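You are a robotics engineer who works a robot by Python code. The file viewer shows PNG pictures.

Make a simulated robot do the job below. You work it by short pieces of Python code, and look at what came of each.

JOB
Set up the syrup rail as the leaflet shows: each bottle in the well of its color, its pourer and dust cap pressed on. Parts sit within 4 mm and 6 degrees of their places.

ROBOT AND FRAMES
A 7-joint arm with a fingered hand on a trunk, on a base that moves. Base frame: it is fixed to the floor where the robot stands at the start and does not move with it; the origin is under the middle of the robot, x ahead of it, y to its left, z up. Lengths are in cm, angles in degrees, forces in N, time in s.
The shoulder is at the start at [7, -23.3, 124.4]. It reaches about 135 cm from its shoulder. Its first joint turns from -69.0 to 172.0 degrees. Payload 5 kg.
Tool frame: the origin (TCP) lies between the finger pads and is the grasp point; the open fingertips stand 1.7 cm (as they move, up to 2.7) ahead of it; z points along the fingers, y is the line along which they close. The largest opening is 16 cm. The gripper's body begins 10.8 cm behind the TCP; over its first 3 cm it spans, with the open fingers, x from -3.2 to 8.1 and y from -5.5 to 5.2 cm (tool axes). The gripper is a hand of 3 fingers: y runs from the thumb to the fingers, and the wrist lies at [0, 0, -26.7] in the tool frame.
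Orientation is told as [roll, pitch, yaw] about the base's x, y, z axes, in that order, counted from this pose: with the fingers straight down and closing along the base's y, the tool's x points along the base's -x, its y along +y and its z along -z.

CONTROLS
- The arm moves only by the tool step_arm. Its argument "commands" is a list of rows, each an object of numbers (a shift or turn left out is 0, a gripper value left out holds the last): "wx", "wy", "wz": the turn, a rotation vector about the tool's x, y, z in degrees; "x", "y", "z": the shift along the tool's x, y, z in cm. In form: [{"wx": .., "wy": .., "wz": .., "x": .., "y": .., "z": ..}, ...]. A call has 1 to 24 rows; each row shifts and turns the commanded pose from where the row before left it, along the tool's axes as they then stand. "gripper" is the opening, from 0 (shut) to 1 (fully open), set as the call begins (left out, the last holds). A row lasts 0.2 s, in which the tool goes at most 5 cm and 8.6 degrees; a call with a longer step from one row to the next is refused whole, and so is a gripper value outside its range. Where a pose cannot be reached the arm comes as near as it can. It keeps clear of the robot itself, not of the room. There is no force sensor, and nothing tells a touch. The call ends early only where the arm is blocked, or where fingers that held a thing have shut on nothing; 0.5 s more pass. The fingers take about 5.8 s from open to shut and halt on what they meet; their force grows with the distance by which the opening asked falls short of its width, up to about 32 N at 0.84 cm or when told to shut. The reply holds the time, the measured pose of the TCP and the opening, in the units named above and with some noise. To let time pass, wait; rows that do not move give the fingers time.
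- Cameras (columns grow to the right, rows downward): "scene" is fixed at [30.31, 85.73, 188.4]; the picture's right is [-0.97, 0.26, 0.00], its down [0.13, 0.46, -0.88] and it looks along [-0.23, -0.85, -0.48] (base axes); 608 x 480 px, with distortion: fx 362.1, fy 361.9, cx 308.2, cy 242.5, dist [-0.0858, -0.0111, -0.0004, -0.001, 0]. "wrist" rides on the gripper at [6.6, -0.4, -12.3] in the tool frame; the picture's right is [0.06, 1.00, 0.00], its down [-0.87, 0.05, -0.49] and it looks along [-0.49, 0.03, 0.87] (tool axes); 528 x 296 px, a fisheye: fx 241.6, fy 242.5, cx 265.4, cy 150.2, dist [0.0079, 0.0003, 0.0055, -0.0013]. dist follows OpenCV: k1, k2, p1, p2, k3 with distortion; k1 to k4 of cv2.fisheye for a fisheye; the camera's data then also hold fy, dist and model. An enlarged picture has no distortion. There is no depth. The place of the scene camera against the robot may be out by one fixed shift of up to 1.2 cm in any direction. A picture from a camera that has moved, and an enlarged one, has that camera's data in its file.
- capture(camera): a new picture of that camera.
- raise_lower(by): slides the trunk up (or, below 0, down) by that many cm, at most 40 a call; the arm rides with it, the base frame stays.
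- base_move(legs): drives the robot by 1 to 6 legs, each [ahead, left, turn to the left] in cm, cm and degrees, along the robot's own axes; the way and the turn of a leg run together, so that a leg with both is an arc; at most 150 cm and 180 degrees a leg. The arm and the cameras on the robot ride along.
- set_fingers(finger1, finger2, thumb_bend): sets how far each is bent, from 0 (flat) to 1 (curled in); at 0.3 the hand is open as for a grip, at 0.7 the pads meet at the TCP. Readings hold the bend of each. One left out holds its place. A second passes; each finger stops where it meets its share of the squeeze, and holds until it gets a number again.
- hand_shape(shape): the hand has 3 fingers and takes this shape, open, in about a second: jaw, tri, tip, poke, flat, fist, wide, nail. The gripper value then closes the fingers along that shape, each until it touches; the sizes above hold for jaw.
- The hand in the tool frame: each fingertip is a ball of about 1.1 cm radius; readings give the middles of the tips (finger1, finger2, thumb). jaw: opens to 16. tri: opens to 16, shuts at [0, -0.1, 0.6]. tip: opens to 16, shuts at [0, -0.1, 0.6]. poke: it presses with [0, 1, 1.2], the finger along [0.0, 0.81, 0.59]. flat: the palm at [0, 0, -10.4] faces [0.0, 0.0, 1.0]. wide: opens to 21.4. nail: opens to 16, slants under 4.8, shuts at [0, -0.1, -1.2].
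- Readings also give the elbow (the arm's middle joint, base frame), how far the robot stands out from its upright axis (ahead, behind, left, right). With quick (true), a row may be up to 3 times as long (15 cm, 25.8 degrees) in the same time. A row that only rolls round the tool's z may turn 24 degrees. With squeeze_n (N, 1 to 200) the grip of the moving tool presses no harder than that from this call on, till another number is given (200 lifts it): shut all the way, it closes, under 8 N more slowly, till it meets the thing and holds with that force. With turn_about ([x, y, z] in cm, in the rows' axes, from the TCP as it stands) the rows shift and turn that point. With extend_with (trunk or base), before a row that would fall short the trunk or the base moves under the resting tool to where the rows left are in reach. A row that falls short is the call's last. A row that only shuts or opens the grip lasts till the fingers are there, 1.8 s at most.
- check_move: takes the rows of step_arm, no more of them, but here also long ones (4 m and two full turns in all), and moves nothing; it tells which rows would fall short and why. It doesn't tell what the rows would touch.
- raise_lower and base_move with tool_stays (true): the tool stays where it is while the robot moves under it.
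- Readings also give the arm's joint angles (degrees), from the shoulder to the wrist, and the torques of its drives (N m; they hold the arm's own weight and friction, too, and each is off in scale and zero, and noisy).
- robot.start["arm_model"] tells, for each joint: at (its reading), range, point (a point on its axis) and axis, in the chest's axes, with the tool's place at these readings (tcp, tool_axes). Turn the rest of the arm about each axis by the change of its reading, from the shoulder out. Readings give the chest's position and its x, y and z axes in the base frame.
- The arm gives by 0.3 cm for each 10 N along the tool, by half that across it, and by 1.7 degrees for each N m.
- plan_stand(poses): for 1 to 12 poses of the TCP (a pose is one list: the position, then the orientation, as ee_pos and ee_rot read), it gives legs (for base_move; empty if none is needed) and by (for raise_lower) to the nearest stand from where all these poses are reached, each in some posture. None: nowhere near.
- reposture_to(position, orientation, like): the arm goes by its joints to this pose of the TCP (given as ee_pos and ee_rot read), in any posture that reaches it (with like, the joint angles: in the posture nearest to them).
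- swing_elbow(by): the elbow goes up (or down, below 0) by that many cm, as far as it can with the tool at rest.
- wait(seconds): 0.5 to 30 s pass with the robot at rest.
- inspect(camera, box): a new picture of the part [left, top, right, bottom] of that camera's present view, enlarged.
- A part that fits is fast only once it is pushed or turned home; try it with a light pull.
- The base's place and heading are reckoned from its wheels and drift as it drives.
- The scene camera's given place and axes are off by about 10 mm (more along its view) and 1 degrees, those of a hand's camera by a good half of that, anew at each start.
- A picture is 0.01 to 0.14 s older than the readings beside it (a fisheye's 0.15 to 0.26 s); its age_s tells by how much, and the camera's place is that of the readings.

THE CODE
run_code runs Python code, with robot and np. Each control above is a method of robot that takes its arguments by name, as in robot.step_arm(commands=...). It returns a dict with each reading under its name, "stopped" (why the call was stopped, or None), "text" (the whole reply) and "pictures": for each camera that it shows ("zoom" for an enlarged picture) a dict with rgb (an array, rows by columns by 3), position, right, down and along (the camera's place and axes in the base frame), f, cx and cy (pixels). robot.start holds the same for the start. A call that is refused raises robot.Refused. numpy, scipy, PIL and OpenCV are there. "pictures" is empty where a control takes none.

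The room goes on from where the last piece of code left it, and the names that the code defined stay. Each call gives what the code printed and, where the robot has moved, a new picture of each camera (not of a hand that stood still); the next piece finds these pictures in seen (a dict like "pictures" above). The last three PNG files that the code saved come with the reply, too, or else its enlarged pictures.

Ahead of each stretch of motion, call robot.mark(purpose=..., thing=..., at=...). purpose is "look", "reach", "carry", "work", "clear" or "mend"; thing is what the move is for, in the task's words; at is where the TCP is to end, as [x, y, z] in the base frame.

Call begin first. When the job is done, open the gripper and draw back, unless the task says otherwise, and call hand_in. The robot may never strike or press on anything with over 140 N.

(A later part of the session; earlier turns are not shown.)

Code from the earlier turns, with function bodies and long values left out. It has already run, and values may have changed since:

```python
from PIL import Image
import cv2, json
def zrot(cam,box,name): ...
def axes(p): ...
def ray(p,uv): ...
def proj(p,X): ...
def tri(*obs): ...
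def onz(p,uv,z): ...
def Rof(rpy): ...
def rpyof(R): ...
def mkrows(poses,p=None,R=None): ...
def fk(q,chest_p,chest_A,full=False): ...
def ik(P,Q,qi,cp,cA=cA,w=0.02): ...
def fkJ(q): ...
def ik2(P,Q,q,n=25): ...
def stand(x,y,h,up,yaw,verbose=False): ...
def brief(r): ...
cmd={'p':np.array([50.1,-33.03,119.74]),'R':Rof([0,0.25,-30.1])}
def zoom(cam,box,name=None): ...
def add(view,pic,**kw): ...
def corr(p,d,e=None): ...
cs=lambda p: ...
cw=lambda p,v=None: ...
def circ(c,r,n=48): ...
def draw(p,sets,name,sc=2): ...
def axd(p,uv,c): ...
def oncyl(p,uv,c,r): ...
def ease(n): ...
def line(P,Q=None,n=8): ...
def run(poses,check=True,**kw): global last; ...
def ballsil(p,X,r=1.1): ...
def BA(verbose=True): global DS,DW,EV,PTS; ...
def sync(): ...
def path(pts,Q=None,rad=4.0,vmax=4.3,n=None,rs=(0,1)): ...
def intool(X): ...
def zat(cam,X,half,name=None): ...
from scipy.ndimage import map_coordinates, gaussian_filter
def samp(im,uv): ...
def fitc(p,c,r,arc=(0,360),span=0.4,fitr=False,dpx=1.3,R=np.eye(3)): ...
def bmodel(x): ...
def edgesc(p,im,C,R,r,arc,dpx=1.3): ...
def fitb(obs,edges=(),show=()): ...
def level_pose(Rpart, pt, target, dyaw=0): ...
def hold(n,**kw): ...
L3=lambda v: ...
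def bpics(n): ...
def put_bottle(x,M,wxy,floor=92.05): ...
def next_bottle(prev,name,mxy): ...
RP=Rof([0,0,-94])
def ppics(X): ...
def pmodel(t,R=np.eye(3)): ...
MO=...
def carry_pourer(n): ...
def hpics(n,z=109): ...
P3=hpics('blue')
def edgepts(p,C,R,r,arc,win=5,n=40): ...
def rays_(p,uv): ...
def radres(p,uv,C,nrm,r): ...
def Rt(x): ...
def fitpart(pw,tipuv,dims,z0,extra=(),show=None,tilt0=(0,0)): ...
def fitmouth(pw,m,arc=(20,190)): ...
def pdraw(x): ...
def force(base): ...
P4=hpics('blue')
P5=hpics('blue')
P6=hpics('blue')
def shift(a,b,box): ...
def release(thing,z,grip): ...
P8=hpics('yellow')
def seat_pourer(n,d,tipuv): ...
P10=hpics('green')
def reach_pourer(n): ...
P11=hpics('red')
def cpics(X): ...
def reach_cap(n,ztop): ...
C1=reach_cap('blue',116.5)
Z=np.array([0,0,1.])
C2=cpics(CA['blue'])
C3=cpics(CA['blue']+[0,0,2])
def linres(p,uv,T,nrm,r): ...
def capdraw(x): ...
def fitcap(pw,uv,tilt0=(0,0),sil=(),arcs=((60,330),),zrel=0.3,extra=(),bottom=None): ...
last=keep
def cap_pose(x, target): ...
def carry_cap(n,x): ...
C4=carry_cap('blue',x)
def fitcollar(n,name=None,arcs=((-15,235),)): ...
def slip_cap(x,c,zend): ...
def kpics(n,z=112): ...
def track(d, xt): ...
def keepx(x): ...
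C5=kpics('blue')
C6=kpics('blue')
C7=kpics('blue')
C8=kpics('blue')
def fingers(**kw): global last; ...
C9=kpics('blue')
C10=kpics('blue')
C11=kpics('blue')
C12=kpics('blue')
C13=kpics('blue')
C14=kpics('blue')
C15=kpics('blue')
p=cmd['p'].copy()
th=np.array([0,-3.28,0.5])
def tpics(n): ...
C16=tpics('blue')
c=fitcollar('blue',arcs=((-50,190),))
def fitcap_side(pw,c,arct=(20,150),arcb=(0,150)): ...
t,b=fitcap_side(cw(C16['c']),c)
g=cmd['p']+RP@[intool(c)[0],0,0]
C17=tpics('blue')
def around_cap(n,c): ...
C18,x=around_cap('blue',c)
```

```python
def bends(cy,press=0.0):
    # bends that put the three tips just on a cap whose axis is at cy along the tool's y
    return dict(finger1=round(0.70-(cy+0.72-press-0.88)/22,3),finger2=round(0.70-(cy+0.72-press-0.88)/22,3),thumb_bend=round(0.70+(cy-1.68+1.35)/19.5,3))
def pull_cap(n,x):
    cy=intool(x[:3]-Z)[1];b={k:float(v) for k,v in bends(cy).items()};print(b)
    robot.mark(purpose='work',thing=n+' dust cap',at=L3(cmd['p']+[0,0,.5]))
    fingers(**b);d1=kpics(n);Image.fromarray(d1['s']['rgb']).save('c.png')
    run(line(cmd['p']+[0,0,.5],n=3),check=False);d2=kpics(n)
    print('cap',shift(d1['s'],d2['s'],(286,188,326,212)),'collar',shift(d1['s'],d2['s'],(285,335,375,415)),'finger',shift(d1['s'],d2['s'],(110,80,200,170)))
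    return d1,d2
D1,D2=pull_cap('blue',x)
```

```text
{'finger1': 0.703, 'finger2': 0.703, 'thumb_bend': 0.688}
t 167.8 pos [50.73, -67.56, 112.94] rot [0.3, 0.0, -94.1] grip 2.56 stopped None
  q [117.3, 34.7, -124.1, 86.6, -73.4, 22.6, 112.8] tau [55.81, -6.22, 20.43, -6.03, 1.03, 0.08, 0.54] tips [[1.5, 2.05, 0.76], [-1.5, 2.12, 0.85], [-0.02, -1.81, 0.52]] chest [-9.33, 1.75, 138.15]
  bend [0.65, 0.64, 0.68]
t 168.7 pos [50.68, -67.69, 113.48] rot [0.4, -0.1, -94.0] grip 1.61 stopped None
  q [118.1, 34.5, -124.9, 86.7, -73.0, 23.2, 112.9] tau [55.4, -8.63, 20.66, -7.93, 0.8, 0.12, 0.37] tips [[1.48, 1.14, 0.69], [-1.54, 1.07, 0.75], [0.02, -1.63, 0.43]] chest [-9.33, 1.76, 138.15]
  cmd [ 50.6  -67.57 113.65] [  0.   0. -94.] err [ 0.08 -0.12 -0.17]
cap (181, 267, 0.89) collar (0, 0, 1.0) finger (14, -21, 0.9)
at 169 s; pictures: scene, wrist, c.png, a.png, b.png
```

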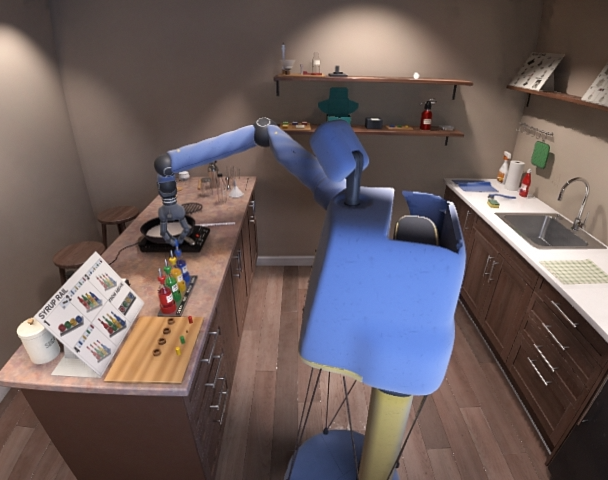

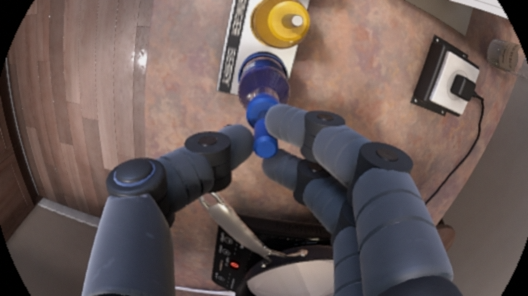

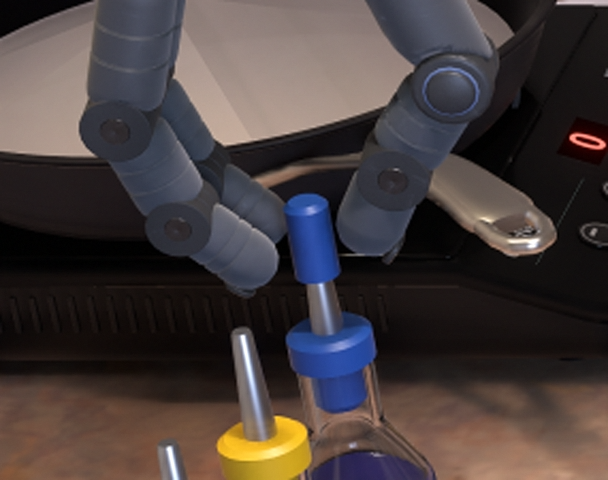

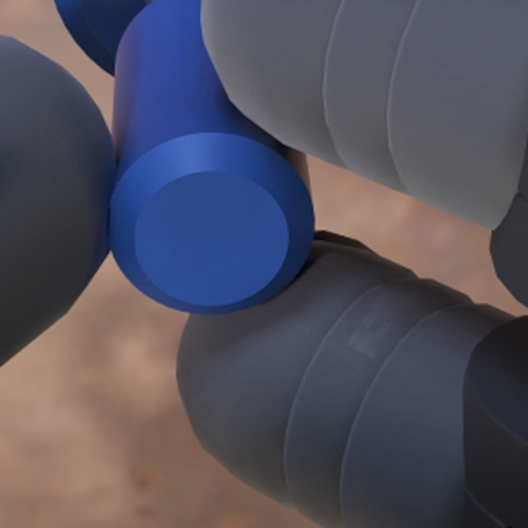

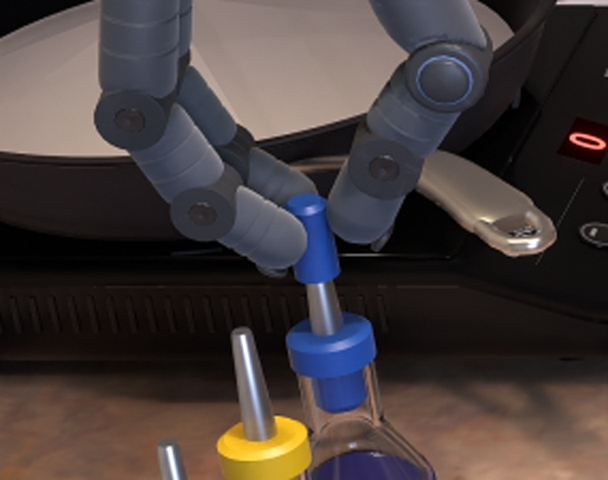

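```python
def pause(s):
    global last
    last=robot.wait(seconds=s);brief(last)
pause(0.5);D1=kpics('blue');Image.fromarray(D1['s']['rgb']).save('c.png')
run(line(cmd['p']+[0,0,.4],n=3),check=False);D2=kpics('blue')
def lshift(a,b,box,w=22):
    l,t,r_,bt=box;A=a['rgb'];B=b['rgb'][t-w:bt+w,l-w:r_+w]
    m=cv2.matchTemplate(B,A[t:bt,l:r_],cv2.TM_CCOEFF_NORMED);v,u=np.unravel_index(m.argmax(),m.shape);return int(u-w),int(v-w),round(float(m.max()),2)
def pullrep(d1,d2): print('cap end',lshift(d1['s'],d2['s'],(305,262,345,295)),'collar',lshift(d1['s'],d2['s'],(285,335,375,415)),'finger',lshift(d1['s'],d2['s'],(100,80,170,170)))
pullrep(D1,D2)
```

```text
t 169.2 pos [50.69, -67.69, 113.47] rot [0.2, -0.1, -94.1] grip 1.55 stopped None
  q [118.1, 34.5, -124.9, 86.7, -73.0, 23.2, 112.9] tau [54.65, -8.45, 19.0, -5.5, 1.07, -0.19, 0.19] tips [[1.49, 0.96, 0.64], [-1.54, 1.07, 0.75], [0.02, -1.63, 0.43]] chest [-9.33, 1.75, 138.15]
t 170.3 pos [50.62, -67.53, 114.06] rot [0.2, -0.1, -94.1] grip 1.66 stopped None
  q [118.3, 34.5, -124.7, 86.7, -73.3, 23.4, 112.8] tau [55.55, -7.1, 20.58, -6.85, 0.92, -0.23, 0.15] tips [[1.49, 1.23, 0.7], [-1.49, 0.99, 0.56], [0.02, -1.63, 0.43]] chest [-9.33, 1.75, 138.15]
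  cmd [ 50.6  -67.57 114.05] [  0.   0. -94.] err [0.02 0.04 0.01]
cap end (0, 0, 1.0) collar (0, 0, 1.0) finger (9, -1, 0.76)
at 170 s; pictures: scene, wrist, c.png, a.png, b.png
```

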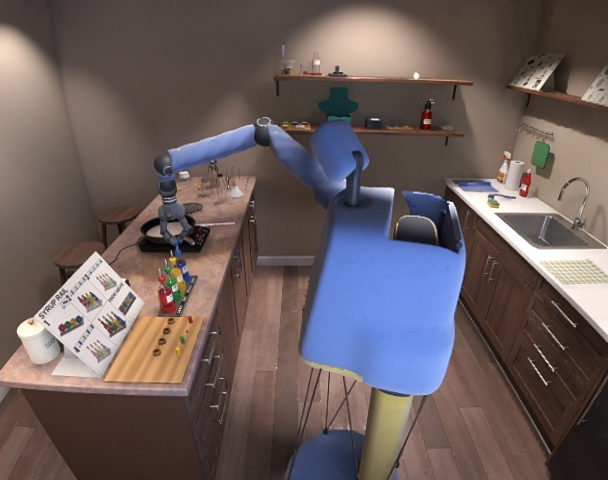

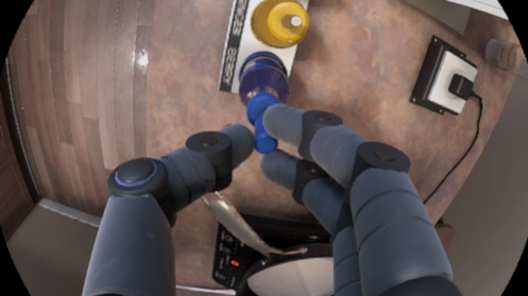

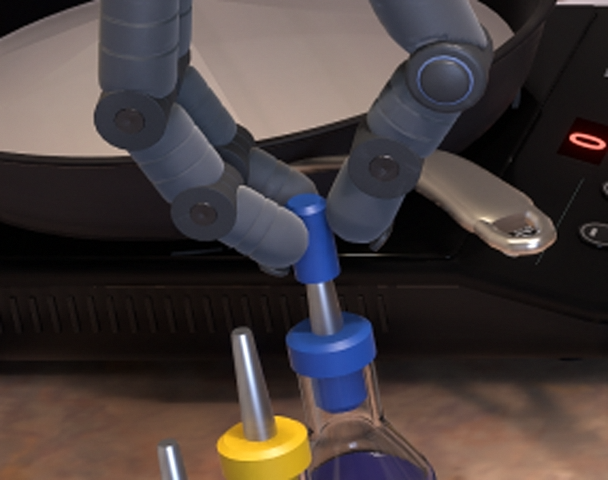

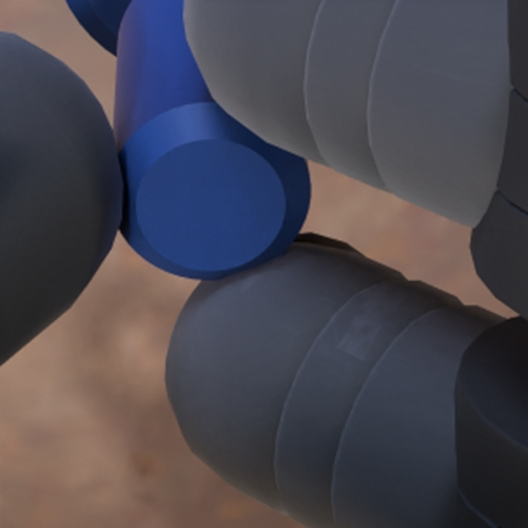

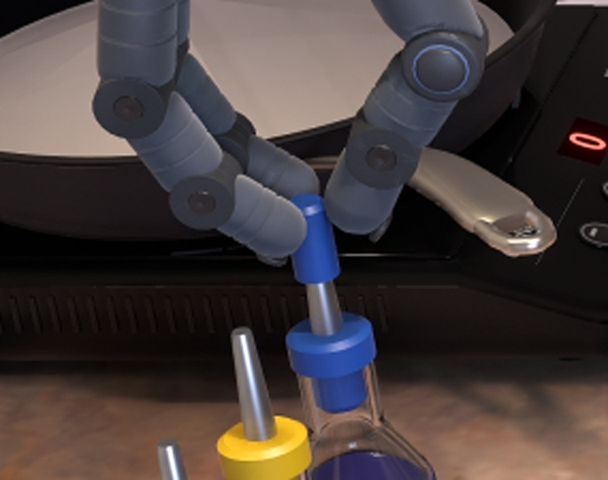

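```python
CA={n:PTS['cap '+n].copy() for n in MO}
def reach_cap(n,ztop=117.5):
    sync();p=cmd['p'].copy()
    g=np.array([CA[n][0],CA[n][1],94.65])-RP@[-0.05,0.35,0]
    robot.mark(purpose='reach',thing=n+' dust cap',at=L3(g))
    run(path([[p[0],p[1],ztop],[g[0],g[1],ztop-2],g],RP,rad=4.5),gripper=0.2,squeeze_n=18)
    d=cpics(CA[n]);pw=cw(d['m']);T=fitc(pw,CA[n]-.2*Z,.75,span=.45)[0]+.2*Z
    x=fitcap(pw,proj(pw,T)[0],arcs=((-10,190),),zrel=T[2]-last['ee_pos'][2],bottom=(30,150));return d,x
Y1,x=reach_cap('yellow')
```

```text
t 176.0 pos [50.38, -17.78, 94.41] rot [0.2, -0.1, -94.1] grip 3.15 stopped None
  q [102.9, 6.3, -115.2, 108.3, -63.7, 4.5, 164.4] tau [52.87, 2.77, 20.94, -1.35, 0.87, -0.26, 0.41] tips [[1.59, 2.68, 0.63], [-1.45, 2.67, 0.6], [0.01, -2.74, 0.51]] chest [-9.08, 2.03, 138.31]
  cmd [ 50.34 -17.94  94.65] [  0.   0. -94.] err [ 0.04  0.16 -0.24]
top [ 50.69 -18.08  95.  ] tool [-0.28  0.33 -0.59] tilt [0.22 0.08] bottom tool [-0.26  0.32  2.28] res 0.05 [60, 59, 60] sd [0.   0.01 0.01 0.04 0.03]
at 176 s; pictures: scene, wrist, a.png, b.png
```

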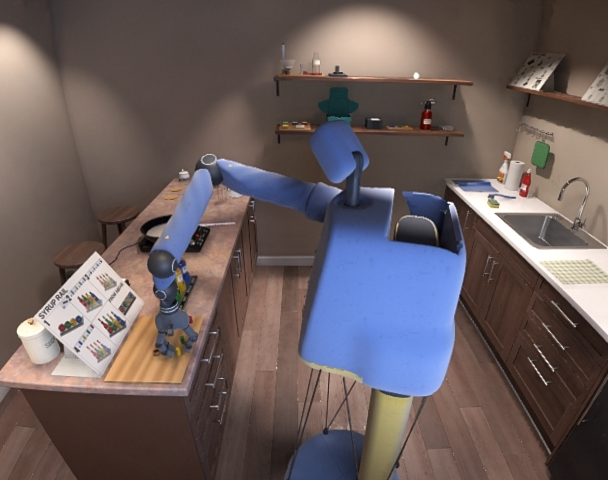

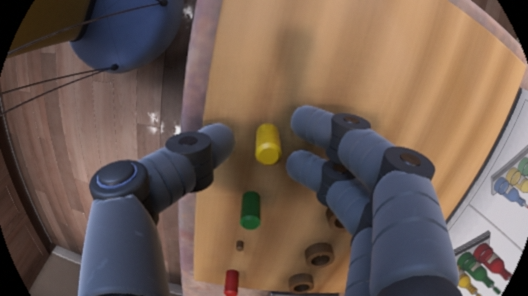

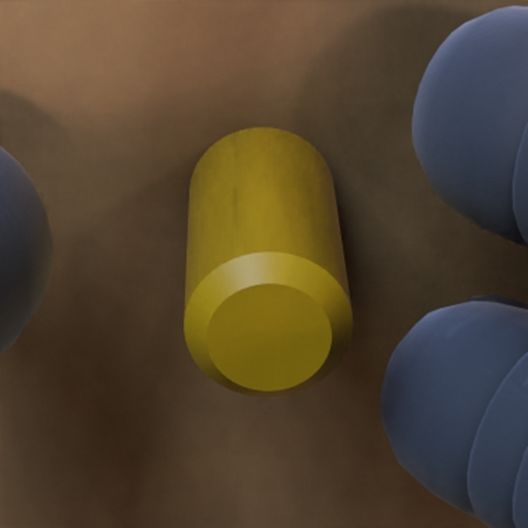

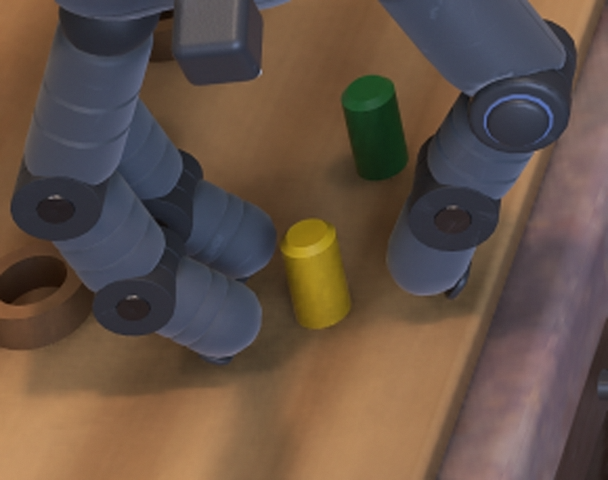

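```python
ts=[];As=[]
for d in (P3,P4,P5,P6,P8,P10,P11,C1,C2,C3,C4,C5,C6,C7,C8,C9,C10,C11,C12,C13,C14,C15,C16,C17,C18,D1,D2,Y1):
    pic=d.get('c',d.get('m'));R=Rof(d['r']['ee_rot']);ts.append(R.T@(pic['position']-d['r']['ee_pos']));As.append(axes(pic)@R)
TM=np.mean(ts,0);AMN=np.mean(As,0);print(TM,np.std(ts,0),ts[-1]);print(AMN)
def camtool(pic,X): return TM+(axes(pic)@(np.array(X)-pic['position']))@AMN
t=camtool(Y1['m'],x[:3]-Z);print(t)
def grip_cap(d,x):
    t=camtool(d['m'],x[:3]);e=np.array([t[0]+0.03,t[1]-0.36,t[2]+0.4]);print('trim',e)
    if np.abs(e[:2]).max()>0.13 or abs(e[2])>.3: run(line(cmd['p']+RP@e,n=2),check=False)
    fingers(finger1=0.70,finger2=0.70,thumb_bend=0.705)
grip_cap(Y1,x)
Y2=cpics(CA['yellow'])
```

```text
[  6.51  -0.46 -12.13] [0.08 0.1  0.07] [  6.49  -0.51 -12.22]
[[ 0.06  1.   -0.  ]
 [-0.87  0.05 -0.49]
 [-0.49  0.03  0.87]]
[-0.25  0.36  0.51]
trim [-0.22  0.01 -0.09]
t 176.8 pos [50.37, -18.2, 94.55] rot [0.2, 0.0, -94.1] grip 3.15 stopped None
  q [103.0, 6.6, -115.2, 108.3, -63.7, 4.5, 164.2] tau [51.44, 3.66, 19.25, -0.83, 0.74, -0.37, 0.28] tips [[1.59, 2.68, 0.63], [-1.45, 2.67, 0.6], [0.01, -2.74, 0.51]] chest [-9.09, 2.02, 138.31]
  cmd [ 50.33 -18.16  94.74] [  0.   0. -94.] err [ 0.04 -0.04 -0.19]
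t 178.1 pos [50.37, -18.19, 94.55] rot [0.2, -0.1, -94.1] grip 1.32 stopped None
  q [103.0, 6.5, -115.2, 108.3, -63.7, 4.5, 164.2] tau [52.45, 3.43, 19.92, -0.69, 1.03, -0.04, 0.47] tips [[1.52, 1.13, 0.66], [-1.49, 1.0, 0.68], [-0.02, -1.28, 0.55]] chest [-9.09, 2.03, 138.31]
  bend [0.7, 0.7, 0.7]
at 178 s; pictures: scene, wrist, a.png, b.png
```

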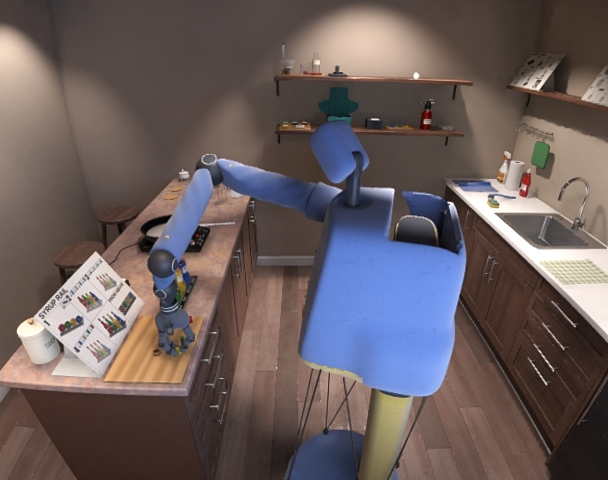

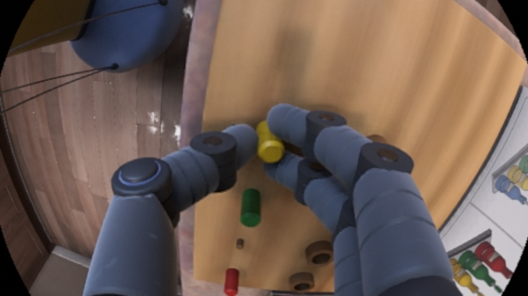

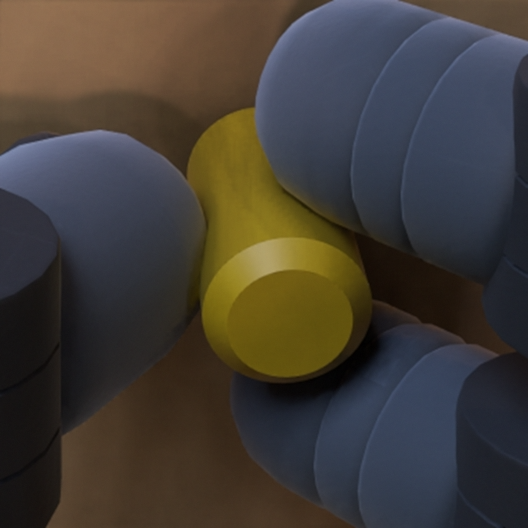

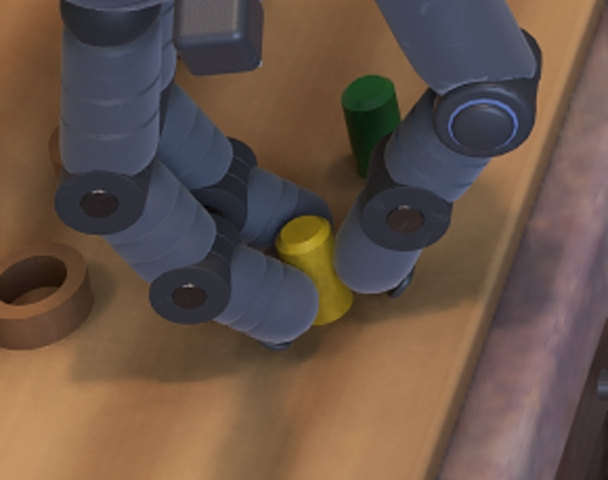

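```python
ARC=((-20,30),(70,170))
def capnow(guess_tool=(-0.05,0.5,-0.6),name=None):
    pic=zoom('wrist',[243,120,298,175],name);pw=cw(pic);R=Rof(last['ee_rot'])
    T=fitc(pw,last['ee_pos']+R@guess_tool,.55,span=.35)[0];uv=proj(pw,T)[0];best=None
    import io,contextlib
    im=gaussian_filter(pw['rgb'].astype(float),(1,1,0))
    for t0 in ((0,0),(0,5),(4,3),(-4,3)):
        with contextlib.redirect_stdout(io.StringIO()):
            try: x=fitcap(pw,uv,t0,arcs=ARC,zrel=T[2]-last['ee_pos'][2])
            except Exception: continue
        s=edgesc(pw,im,x[:3],Rt(x),.55,(0,360))+sum(edgesc(pw,im,x[:3]-.205*Rt(x)[:,2],Rt(x),.75,a) for a in ARC)/2
        if best is None or s>best[0]: best=(s,x)
    x=best[1];print('cap top',x[:3],'tool',camtool(pic,x[:3]),'tilt',x[3:],'score',round(best[0],1))
    if name: draw(pw,capdraw(x),name,1)
    assert best[0]>3 and np.abs(x[3:]).max()<11
    return x
def lift_carry(n):
    sync();p=cmd['p'].copy()
    robot.mark(purpose='carry',thing=n+' dust cap',at=L3([MO[n][0]-.4,MO[n][1],113]))
    run(line(p+[0,0,3],n=3),check=False)
    x=capnow()
    d=carry_cap(n,x);x=capnow(name='c.png');c=fitcollar(n);print('cap end - spout',(x[:3]-2.87*Rt(x)[:,2]-c)[:2]);return d,x,c
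Y3,x,c=lift_carry('yellow')
MO['green'][:2]=fitcollar('green',arcs=((0,360),))[:2]
```

```text
t 179.2 pos [50.52, -18.18, 97.42] rot [0.4, 0.0, -94.1] grip 1.16 stopped None
  q [105.2, 7.0, -114.1, 109.2, -64.4, 6.6, 164.8] tau [51.92, 4.96, 19.33, -2.28, 0.78, -0.16, 0.41] tips [[1.54, 0.94, 0.59], [-1.47, 0.99, 0.63], [0.0, -1.17, 0.52]] chest [-9.24, 2.11, 138.22]
  cmd [ 50.37 -18.19  97.55] [  0.   0. -94.] err [ 0.15  0.01 -0.13]
cap top [ 50.88 -18.26  98.02] tool [-0.02  0.53 -0.63] tilt [-0.12  3.3 ] score 11.8
[ 52.41 -60.35 117.45] [  3.28   0.35 -93.99]
t 184.1 pos [52.41, -60.19, 117.65] rot [3.4, 0.3, -93.9] grip 1.15 stopped None
  q [120.8, 33.3, -121.4, 93.0, -72.0, 22.8, 121.0] tau [53.97, -5.85, 21.19, -6.51, 0.95, -0.17, 0.28] tips [[1.54, 0.94, 0.59], [-1.47, 0.99, 0.63], [0.0, -1.17, 0.52]] chest [-9.39, 1.82, 138.39]
  cmd [ 52.41 -60.35 117.45] [  3.28   0.35 -93.99] err [-0.    0.16  0.2 ]
cap top [ 52.83 -60.3  118.32] tool [-0.03  0.54 -0.62] tilt [-0.    0.32] score 12.9
yellow collar [ 52.71 -60.45 108.23] res 0.24 ray at z=108.15 [ 52.71 -60.48 108.15]
cap end - spout [0.11 0.15]
green collar [ 54.48 -53.33 108.2 ] res 0.22 ray at z=108.15 [ 54.49 -53.33 108.15]
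at 184 s; pictures: scene, wrist, a.png, b.png, c.png
```

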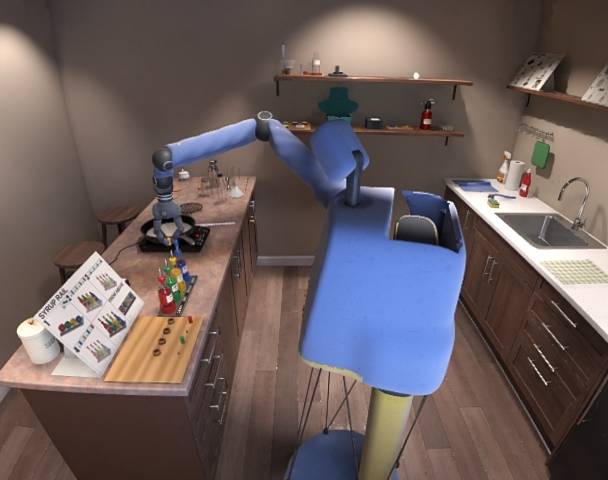

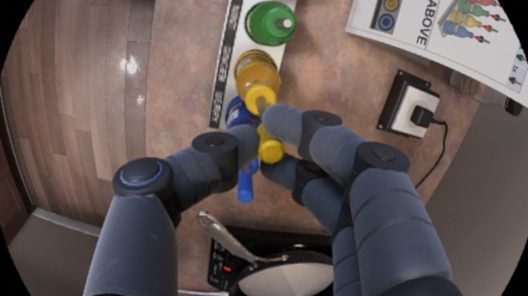

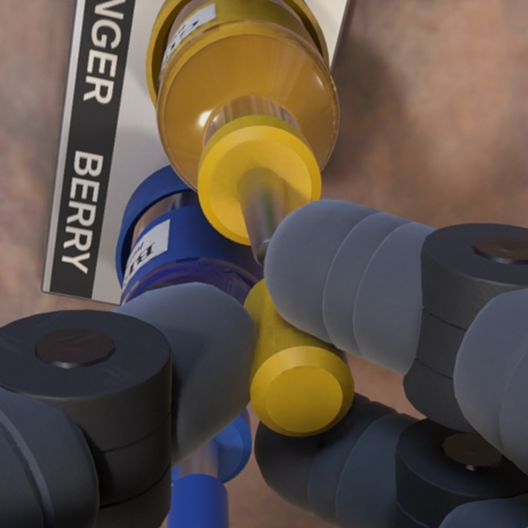

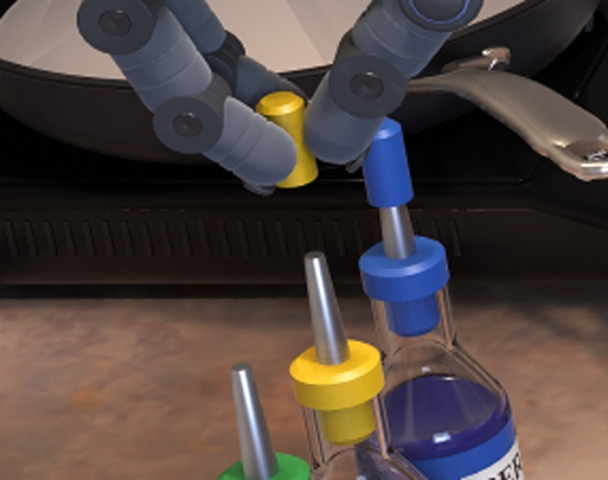

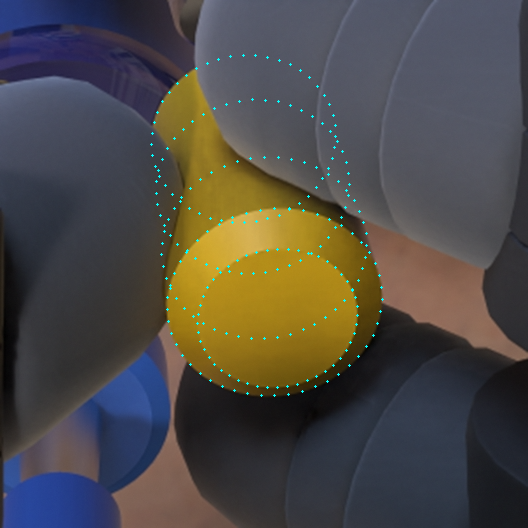

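```python
def put_cap(n,x,c):
    MO[n][:2]=c[:2]
    slip_cap(x,c,c[2]+2.6)
    x2=capnow();off=(x2[:3]-c);print('top - collar',off);assert np.abs(off[:2]).max()<.4 and off[2]<5.8
    robot.mark(purpose='clear',thing=n+' dust cap',at=L3(cmd['p']))
    fingers(finger1=0.62,finger2=0.62,thumb_bend=0.60)
    sync();p=cmd['p'].copy()
    g=np.array([c[0],c[1],116.1])-RP@[0,-3.35,0]
    robot.mark(purpose='reach',thing=n+' dust cap',at=L3(g))
    run(path([[p[0]+.5,p[1],g[2]+.1],g],RP,rad=1.6,n=7))
    d=tpics(n);c=fitcollar(n,arcs=((-50,190),));t=camtool(d['c'],c+5.4*Z);print('cap top in tool',t)
    assert abs(t[0])<.4 and abs(t[1]+3.3)<.4
    e=RP@[t[0],t[1]+3.28,0];dz=-(t[2]-1.93+0.1+0.65);p=cmd['p'].copy()
    robot.mark(purpose='work',thing=n+' dust cap',at=L3(p+e+[0,0,dz]))
    run([(p+e*a+[0,0,dz*b],RP) for a,b in ((.8,.08),(1,.3),(1,.62),(1,.88),(1,1))],check=False);print('force',force(d['r']))
    d2=tpics(n);print('cap',lshift(d['s'],d2['s'],(290,240,345,295)),'collar',lshift(d['s'],d2['s'],(280,335,380,415)))
    return c
c=put_cap('yellow',x,c)
```

```text
[ 52.29 -60.34 115.  ] [  3.59   0.37 -93.99]
t 186.3 pos [52.23, -60.44, 113.09] rot [3.9, 0.3, -93.8] grip 1.15 stopped None
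  q [117.9, 34.0, -122.1, 94.1, -69.2, 19.6, 122.0] tau [54.39, -5.64, 19.09, -7.06, 1.25, 0.23, 0.36] tips [[1.54, 0.94, 0.59], [-1.47, 0.99, 0.63], [0.0, -1.17, 0.52]] chest [-9.26, 1.76, 138.29]
  cmd [ 52.29 -60.34 113.02] [  3.59   0.37 -93.99] err [-0.06 -0.1   0.07]
cap top [ 52.65 -60.45 113.64] tool [-0.04  0.54 -0.6 ] tilt [-0.27 -0.15] score 11.6
top - collar [-0.05  0.    5.41]
t 187.3 pos [52.22, -60.43, 113.11] rot [3.9, 0.3, -93.8] grip 4.19 stopped None
  q [117.9, 34.1, -122.1, 94.1, -69.2, 19.6, 122.0] tau [54.1, -6.94, 19.19, -5.28, 1.03, 0.2, 0.29] tips [[1.55, 2.4, 0.53], [-1.54, 2.21, 0.39], [-0.03, -3.1, 0.45]] chest [-9.27, 1.77, 138.29]
  bend [0.64, 0.65, 0.6]
t 189.2 pos [56.05, -60.58, 116.13] rot [0.3, 0.0, -93.8] grip 4.46 stopped None
  q [118.3, 27.8, -122.9, 84.8, -73.2, 25.9, 117.6] tau [56.4, -3.57, 20.57, -7.96, 0.74, -0.12, 0.29] tips [[1.45, 2.62, 0.57], [-1.47, 2.56, 0.64], [0.05, -3.17, 0.43]] chest [-9.38, 1.78, 138.31]
  cmd [ 56.05 -60.68 116.1 ] [  0.   0. -94.] err [0.   0.1  0.03]
yellow collar [ 52.74 -60.53 108.18] res 0.2 ray at z=108.15 [ 52.74 -60.54 108.15]
cap top in tool [-0.08 -3.29  2.52]
t 190.6 pos [55.91, -60.7, 115.37] rot [-0.3, 0.1, -93.8] grip 4.44 stopped None
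  q [117.5, 27.5, -123.0, 84.2, -73.3, 25.8, 117.2] tau [45.68, -4.82, 14.22, -4.15, 0.65, -0.05, 0.29] tips [[1.45, 2.62, 0.57], [-1.47, 2.56, 0.64], [0.02, -3.06, 0.58]] chest [-9.34, 1.96, 138.41]
  cmd [ 56.03 -60.76 114.76] [  0.   0. -94.] err [-0.12  0.06  0.61]
force 14.1
cap (1, 4, 0.99) collar (0, 0, 1.0)
at 191 s; pictures: scene, wrist, a.png, b.png
```

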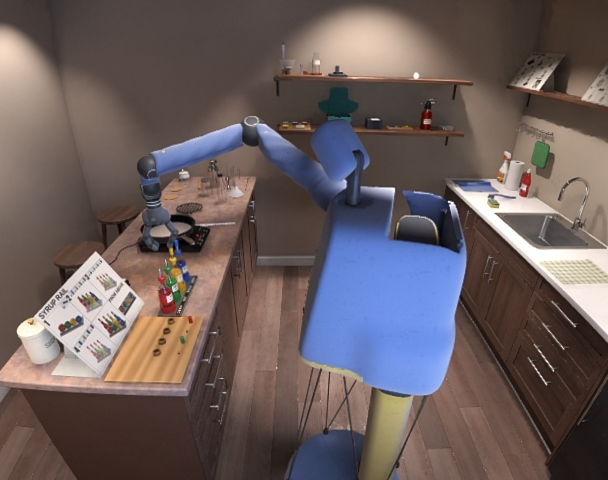

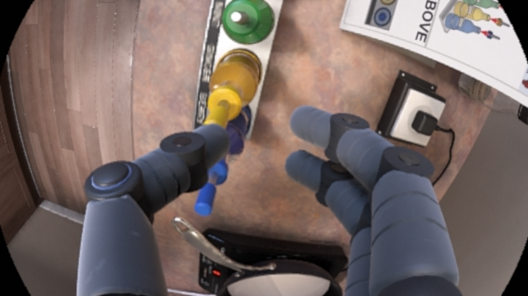

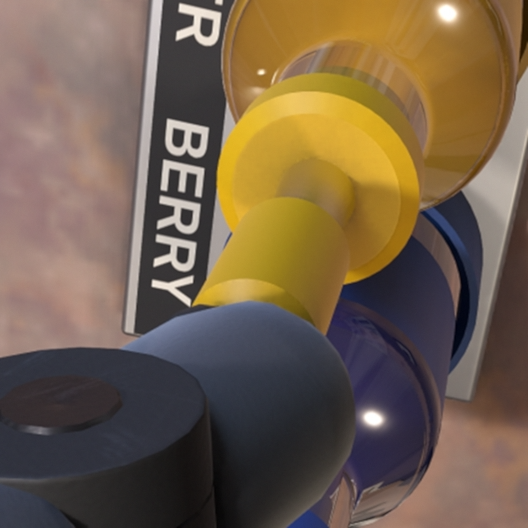

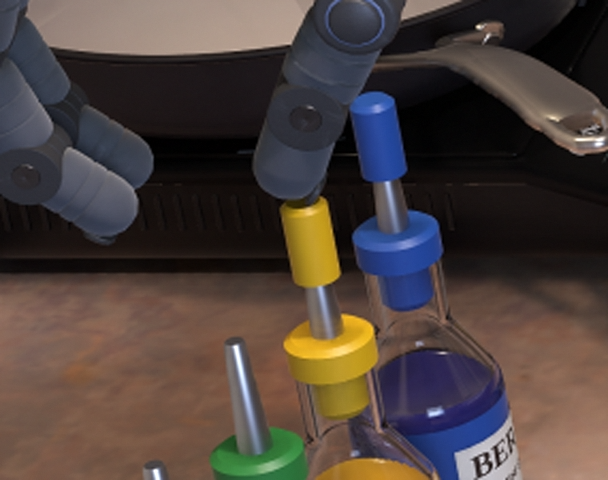

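```python
def around_cap(n,c):
    p=cmd['p'].copy();g=np.array([c[0],c[1],113.05])-RP@[-0.03,0.36,0]
    robot.mark(purpose='reach',thing=n+' dust cap',at=L3(g))
    run([(np.array(a),RP) for a in ([p[0],p[1],115.4],[p[0]-.1,p[1],116.0],[p[0]-1.2,(p[1]+g[1])/2,116.1],[g[0]+.9,g[1],115.6],[g[0]+.15,g[1],114.5],[g[0],g[1],113.5],g)])
    d=kpics(n);pw=cw(d['c']);cc=fitcollar(n,arcs=((-20,190),))
    T=fitc(pw,cc+[0,0,5.15],.75,span=.3,arc=(0,360))[0]+.2*Z
    x=fitcap(pw,proj(pw,T)[0],arcs=((-10,190),),zrel=T[2]-last['ee_pos'][2],bottom=(30,150))
    print('cap top - collar',x[:3]-cc,'in tool',camtool(d['c'],x[:3]));return d,x
def pull_cap(n,d,x):
    dy=float(np.clip(camtool(d['c'],x[:3]-Z)[1]-0.42,-.4,.4))
    robot.mark(purpose='work',thing=n+' dust cap',at=L3(cmd['p']+[0,0,.45]))
    fingers(finger1=round(0.70-dy/22,3),finger2=round(0.70-dy/22,3),thumb_bend=round(0.705+dy/19.5,3));d1=kpics(n);Image.fromarray(d1['s']['rgb']).save('c.png')
    p=cmd['p'].copy();run([(p+[0,0,z],RP) for z in (0,.1,.33,.45)],check=False);d2=kpics(n)
    print('cap end',lshift(d['s'],d2['s'],(315,266,345,297)),'collar',lshift(d['s'],d2['s'],(285,335,375,415)),'hand rose',round(d2['r']['ee_pos'][2]-d1['r']['ee_pos'][2],2))
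    return d1,d2
Y4,x=around_cap('yellow',c)
D1,D2=pull_cap('yellow',Y4,x)
```

```text
t 192.4 pos [52.36, -60.5, 113.04] rot [0.3, -0.1, -93.9] grip 4.48 stopped None
  q [117.8, 31.6, -122.9, 91.2, -71.7, 22.5, 120.3] tau [54.65, -4.3, 19.79, -4.85, 0.79, -0.14, 0.26] tips [[1.45, 2.62, 0.57], [-1.47, 2.56, 0.64], [-0.06, -3.2, 0.5]] chest [-9.34, 1.78, 138.3]
  cmd [ 52.38 -60.47 113.05] [  0.   0. -94.] err [-0.02 -0.03 -0.01]
yellow collar [ 52.65 -60.53 108.16] res 0.21 ray at z=108.15 [ 52.65 -60.53 108.15]
top [ 52.66 -60.52 113.48] tool [-0.    0.3  -0.44] tilt [0.3  0.11] bottom tool [0.02 0.28 2.43] res 0.2 [60, 58, 60] sd [0.   0.01 0.01 0.03 0.03]
cap top - collar [0.01 0.01 5.32] in tool [-0.07  0.32 -0.43]
t 193.7 pos [52.35, -60.51, 113.02] rot [0.3, -0.1, -93.9] grip 1.33 stopped None
  q [117.7, 31.6, -122.9, 91.2, -71.7, 22.5, 120.3] tau [56.37, -4.69, 20.54, -6.95, 1.09, -0.15, 0.31] tips [[1.53, 1.08, 0.66], [-1.44, 1.07, 0.7], [0.06, -1.32, 0.5]] chest [-9.36, 1.78, 138.3]
  bend [0.7, 0.7, 0.7]
t 194.8 pos [52.37, -60.47, 113.36] rot [0.3, -0.1, -93.9] grip 1.19 stopped None
  q [118.0, 31.7, -122.8, 91.2, -72.0, 22.6, 120.3] tau [58.5, -4.7, 22.37, -6.75, 0.67, -0.08, 0.58] tips [[1.43, 1.15, 0.68], [-1.51, 1.02, 0.63], [-0.03, -1.2, 0.54]] chest [-9.31, 1.74, 138.3]
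  cmd [ 52.38 -60.47 113.5 ] [  0.   0. -94.] err [-0.01  0.   -0.14]
cap end (-5, -7, 0.96) collar (-2, -7, 0.97) hand rose 0.34
at 195 s; pictures: scene, wrist, c.png, a.png, b.png
```

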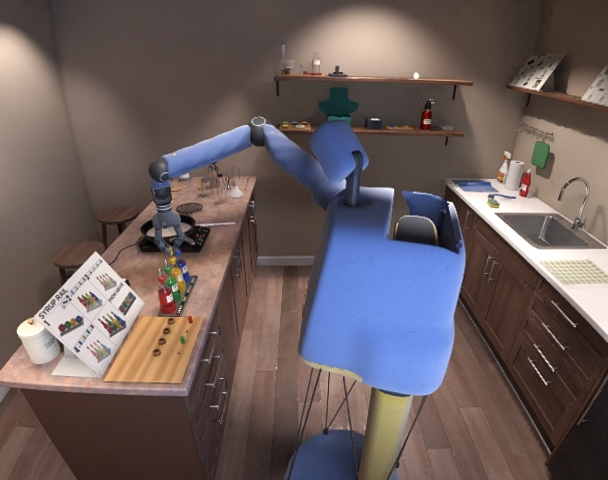

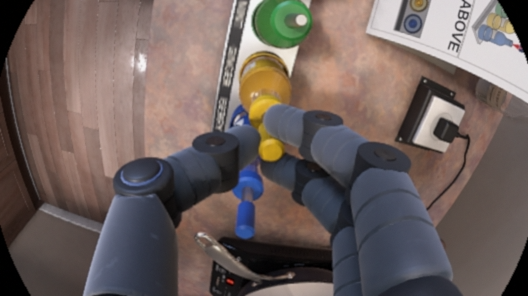

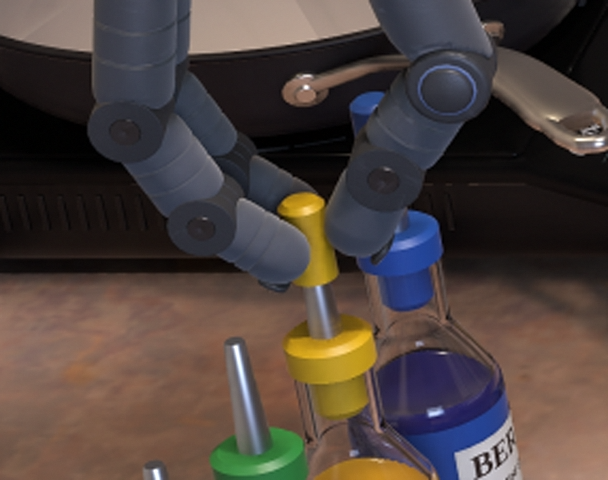

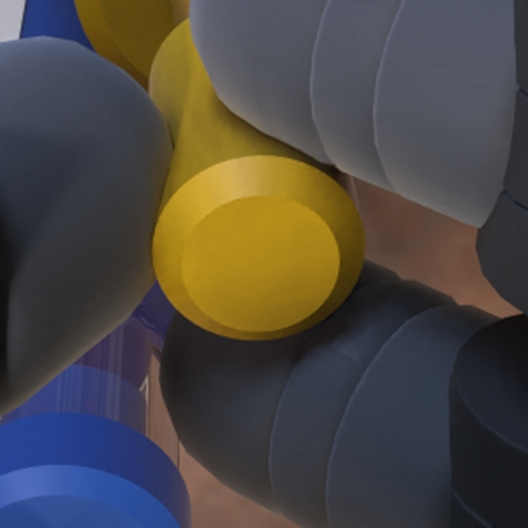

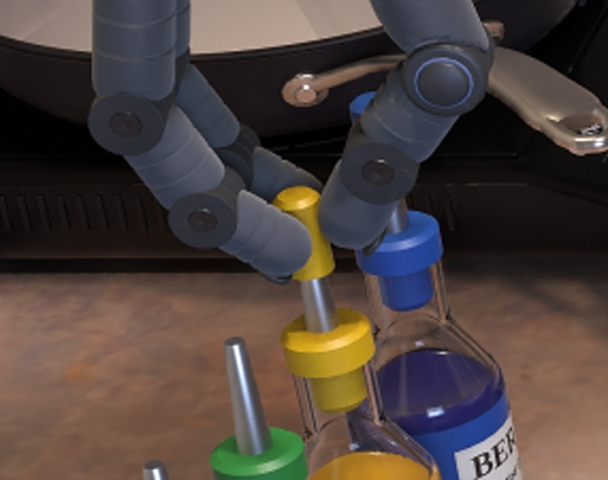

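```python
release('yellow dust cap',cmd['p'][2]-0.45,0.2)
G1,x=reach_cap('green')
grip_cap(G1,x)
assert max(last['fingertips'][0][1],last['fingertips'][1][1])<1.35
G3,x,c=lift_carry('green')
MO['red'][:2]=fitcollar('red',arcs=((0,360),))[:2]
```

```text
t 195.6 pos [52.32, -60.3, 113.1] rot [0.4, 0.1, -93.8] grip 1.17 stopped None
  q [117.7, 31.7, -122.7, 91.3, -71.8, 22.3, 120.4] tau [57.52, -6.21, 18.84, -6.13, 1.0, 0.02, 0.27] tips [[1.51, 0.98, 0.68], [-1.51, 1.02, 0.63], [-0.03, -1.06, 0.46]] chest [-9.35, 1.78, 138.31]
  cmd [ 52.38 -60.47 113.05] [  0.   0. -94.] err [-0.06  0.17  0.05]
t 196.2 pos [52.33, -60.32, 113.09] rot [0.3, 0.0, -93.8] grip 0.25 stopped None
  q [117.6, 31.6, -122.7, 91.2, -71.9, 22.4, 120.3] tau [54.48, -5.71, 20.21, -4.32, 0.8, -0.17, 0.32] tips [[1.48, 1.14, 0.71], [-1.48, 1.09, 0.61], [-0.05, -1.44, 0.54]] chest [-9.36, 1.78, 138.3]
  cmd [ 52.38 -60.47 113.05] [  0.   0. -94.] err [-0.05  0.15  0.04]
t 201.2 pos [49.03, -23.7, 94.67] rot [0.3, 0.0, -93.8] grip 3.14 stopped None
  q [103.2, 12.1, -116.2, 110.4, -63.8, 3.7, 160.1] tau [53.15, 2.54, 20.01, -0.22, 0.95, -0.25, 0.31] tips [[1.45, 2.52, 0.61], [-1.56, 2.65, 0.59], [0.02, -2.78, 0.5]] chest [-9.07, 2.02, 138.16]
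  cmd [ 48.95 -23.6   94.65] [  0.   0. -94.] err [ 0.08 -0.1   0.02]
top [ 49.39 -23.78  94.93] tool [-0.06  0.37 -0.26] tilt [0.3  0.13] bottom tool [-0.04  0.35  2.61] res 0.09 [60, 59, 60] sd [0.   0.01 0.01 0.03 0.03]
trim [-0.04  0.06 -0.03]
t 202.5 pos [49.02, -23.7, 94.67] rot [0.3, 0.0, -93.8] grip 1.3 stopped None
  q [103.2, 12.1, -116.2, 110.4, -63.8, 3.7, 160.1] tau [52.17, 1.24, 18.65, -1.06, 0.74, -0.19, 0.23] tips [[1.53, 1.07, 0.7], [-1.46, 0.88, 0.56], [0.06, -1.31, 0.5]] chest [-9.07, 2.02, 138.16]
  bend [0.7, 0.71, 0.7]
t 203.5 pos [48.81, -23.7, 97.41] rot [0.3, 0.0, -93.8] grip 1.15 stopped None
  q [105.5, 12.5, -115.1, 111.4, -64.5, 5.9, 160.8] tau [53.17, 1.51, 21.0, -0.7, 0.79, 0.07, 0.24] tips [[1.51, 1.0, 0.61], [-1.56, 1.02, 0.57], [-0.03, -1.12, 0.51]] chest [-9.21, 1.99, 138.26]
  cmd [ 49.02 -23.7   97.67] [  0.   0. -94.] err [-0.21  0.   -0.26]
cap top [ 49.47 -23.65  98.14] tool [-0.05  0.6  -0.55] tilt [0.93 2.89] score 10.3
[ 53.86 -53.39 117.31] [  2.95  -0.73 -94.02]
t 207.4 pos [53.95, -53.41, 117.43] rot [3.1, -0.7, -93.9] grip 1.15 stopped None
  q [120.0, 29.4, -118.9, 96.0, -72.1, 21.5, 128.0] tau [52.15, -3.07, 19.94, -7.12, 0.78, -0.04, 0.16] tips [[1.51, 1.0, 0.61], [-1.56, 1.02, 0.57], [-0.03, -1.12, 0.51]] chest [-9.29, 1.82, 138.3]
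  cmd [ 53.86 -53.39 117.31] [  2.95  -0.73 -94.02] err [ 0.09 -0.02  0.12]
cap top [ 54.52 -53.58 118.07] tool [-0.06  0.6  -0.55] tilt [0.23 0.31] score 11.6
green collar [ 54.46 -53.42 108.19] res 0.21 ray at z=108.15 [ 54.46 -53.44 108.15]
cap end - spout [ 0.05 -0.15]
red collar [ 56.23 -46.17 108.2 ] res 0.15 ray at z=108.15 [ 56.24 -46.17 108.15]
at 207 s; pictures: scene, wrist, a.png, b.png, c.png
```

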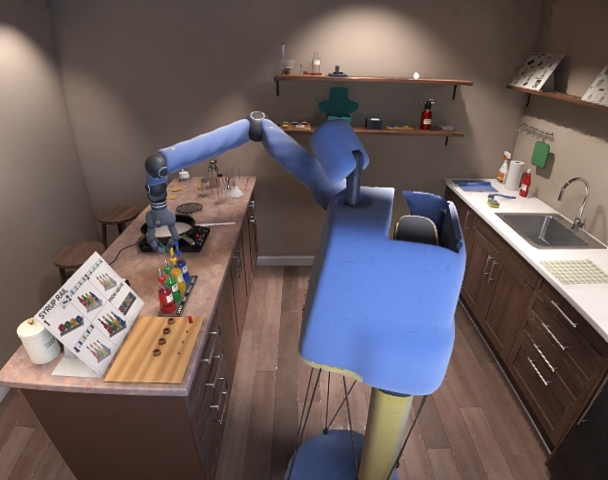

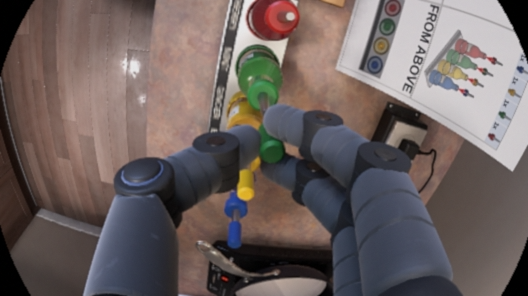

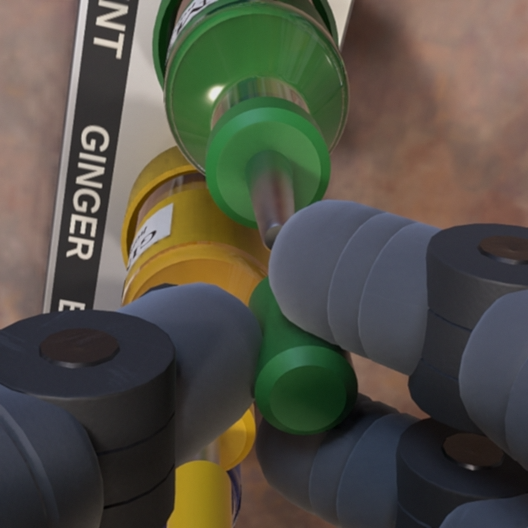

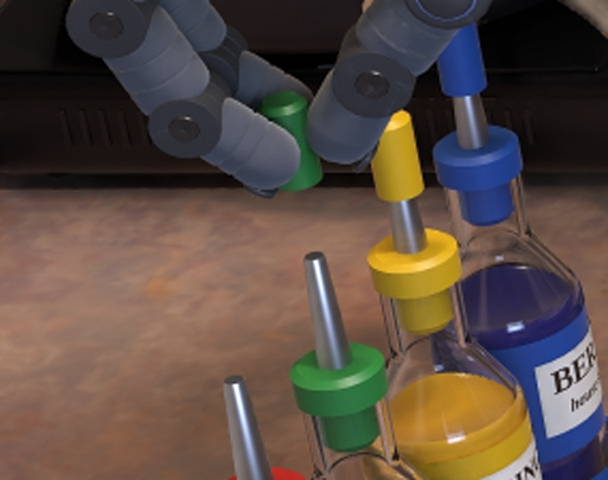

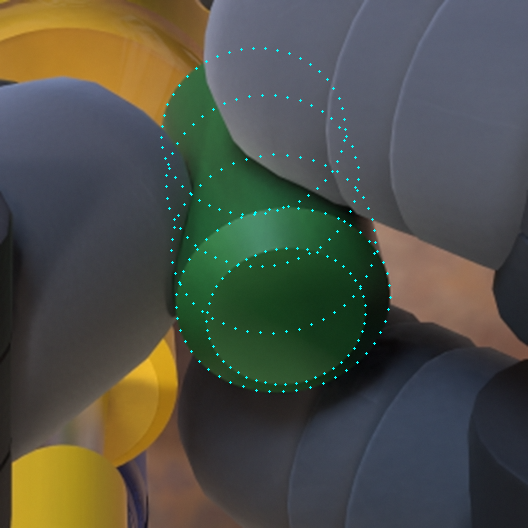

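```python
c=put_cap('green',x,c)
G4,x=around_cap('green',c)
assert np.abs(x[3:]).max()<1
D1,D2=pull_cap('green',G4,x)
```

```text
[ 53.89 -53.25 115.02] [  3.27  -0.94 -94.02]
t 209.6 pos [53.86, -53.31, 113.01] rot [3.2, -0.7, -93.8] grip 1.14 stopped None
  q [117.2, 29.7, -119.6, 97.1, -69.7, 18.3, 129.2] tau [54.37, -3.41, 21.01, -4.78, 0.98, -0.08, 0.32] tips [[1.51, 1.0, 0.61], [-1.56, 1.02, 0.57], [-0.03, -1.12, 0.51]] chest [-9.29, 1.81, 138.29]
  cmd [ 53.89 -53.25 113.02] [  3.27  -0.94 -94.02] err [-0.03 -0.06 -0.01]
cap top [ 54.51 -53.4  113.77] tool [-0.06  0.6  -0.54] tilt [-0.21 -0.12] score 10.8
top - collar [0.05 0.02 5.57]
t 210.7 pos [53.85, -53.3, 113.02] rot [3.4, -0.7, -93.8] grip 4.54 stopped None
  q [117.2, 29.7, -119.6, 97.1, -69.7, 18.3, 129.2] tau [56.09, -4.21, 21.81, -5.68, 0.84, -0.14, 0.35] tips [[1.49, 2.55, 0.61], [-1.49, 2.66, 0.59], [0.02, -3.17, 0.53]] chest [-9.3, 1.81, 138.28]
  bend [0.62, 0.62, 0.6]
t 212.4 pos [57.81, -53.59, 116.01] rot [0.2, 0.1, -93.7] grip 4.54 stopped None
  q [117.6, 24.5, -120.0, 87.5, -73.0, 25.3, 124.0] tau [59.26, -2.66, 19.55, -6.63, 0.75, -0.08, 0.25] tips [[1.47, 2.67, 0.61], [-1.49, 2.66, 0.59], [0.02, -3.17, 0.53]] chest [-9.24, 1.82, 138.32]
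  cmd [ 57.8  -53.65 116.1 ] [  0.   0. -94.] err [ 0.01  0.06 -0.09]
green collar [ 54.58 -53.12 108.36] res 1.73 ray at z=108.15 [ 54.54 -53.19 108.15]
cap top in tool [ 0.28 -3.42  2.37]
t 213.9 pos [57.64, -53.32, 115.39] rot [-0.1, 0.1, -93.7] grip 4.51 stopped None
  q [117.0, 24.3, -119.9, 87.6, -73.1, 24.9, 124.3] tau [49.6, -2.13, 16.25, -3.05, 1.48, -0.07, 0.38] tips [[1.47, 2.67, 0.61], [-1.49, 2.66, 0.59], [0.02, -3.17, 0.53]] chest [-9.43, 1.94, 138.38]
  cmd [ 57.68 -53.36 114.91] [  0.   0. -94.] err [-0.04  0.04  0.48]
force 11.7
cap (1, 4, 0.99) collar (0, 0, 1.0)
t 215.8 pos [54.23, -53.09, 113.0] rot [0.4, 0.1, -93.7] grip 4.62 stopped None
  q [116.7, 28.0, -119.5, 94.1, -71.7, 21.6, 127.5] tau [56.31, -3.75, 21.2, -5.9, 1.04, 0.14, 0.23] tips [[1.47, 2.67, 0.61], [-1.49, 2.66, 0.59], [0.02, -3.17, 0.53]] chest [-9.31, 1.81, 138.25]
  cmd [ 54.22 -53.07 113.05] [  0.   0. -94.] err [ 0.01 -0.02 -0.05]
green collar [ 54.35 -53.3  108.24] res 0.17 ray at z=108.15 [ 54.35 -53.34 108.15]
top [ 54.35 -53.28 113.58] tool [-0.18  0.13 -0.58] tilt [0.24 0.03] bottom tool [-0.17  0.11  2.29] res 0.23 [60, 58, 60] sd [0.   0.   0.01 0.04 0.03]
cap top - collar [0.   0.02 5.34] in tool [-0.34  0.2  -0.45]
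t 217.0 pos [54.24, -53.09, 113.0] rot [0.4, 0.1, -93.7] grip 1.31 stopped None
  q [116.7, 28.0, -119.5, 94.1, -71.7, 21.6, 127.4] tau [55.44, -4.92, 20.24, -4.99, 0.86, -0.01, 0.4] tips [[1.52, 0.97, 0.51], [-1.49, 0.93, 0.6], [-0.04, -1.5, 0.53]] chest [-9.31, 1.8, 138.25]
  bend [0.71, 0.7, 0.69]
t 218.1 pos [54.32, -52.95, 113.33] rot [0.4, 0.1, -93.7] grip 1.24 stopped None
  q [116.8, 28.0, -119.4, 94.2, -71.9, 21.7, 127.4] tau [59.1, -3.09, 22.49, -5.58, 0.66, 0.19, 0.11] tips [[1.52, 0.97, 0.51], [-1.48, 0.76, 0.44], [-0.03, -1.36, 0.53]] chest [-9.27, 1.78, 138.24]
  cmd [ 54.22 -53.07 113.5 ] [  0.   0. -94.] err [ 0.1   0.12 -0.17]
cap end (-4, -2, 0.98) collar (-2, -2, 0.97) hand rose 0.33
at 218 s; pictures: scene, wrist, c.png, a.png, b.png
```

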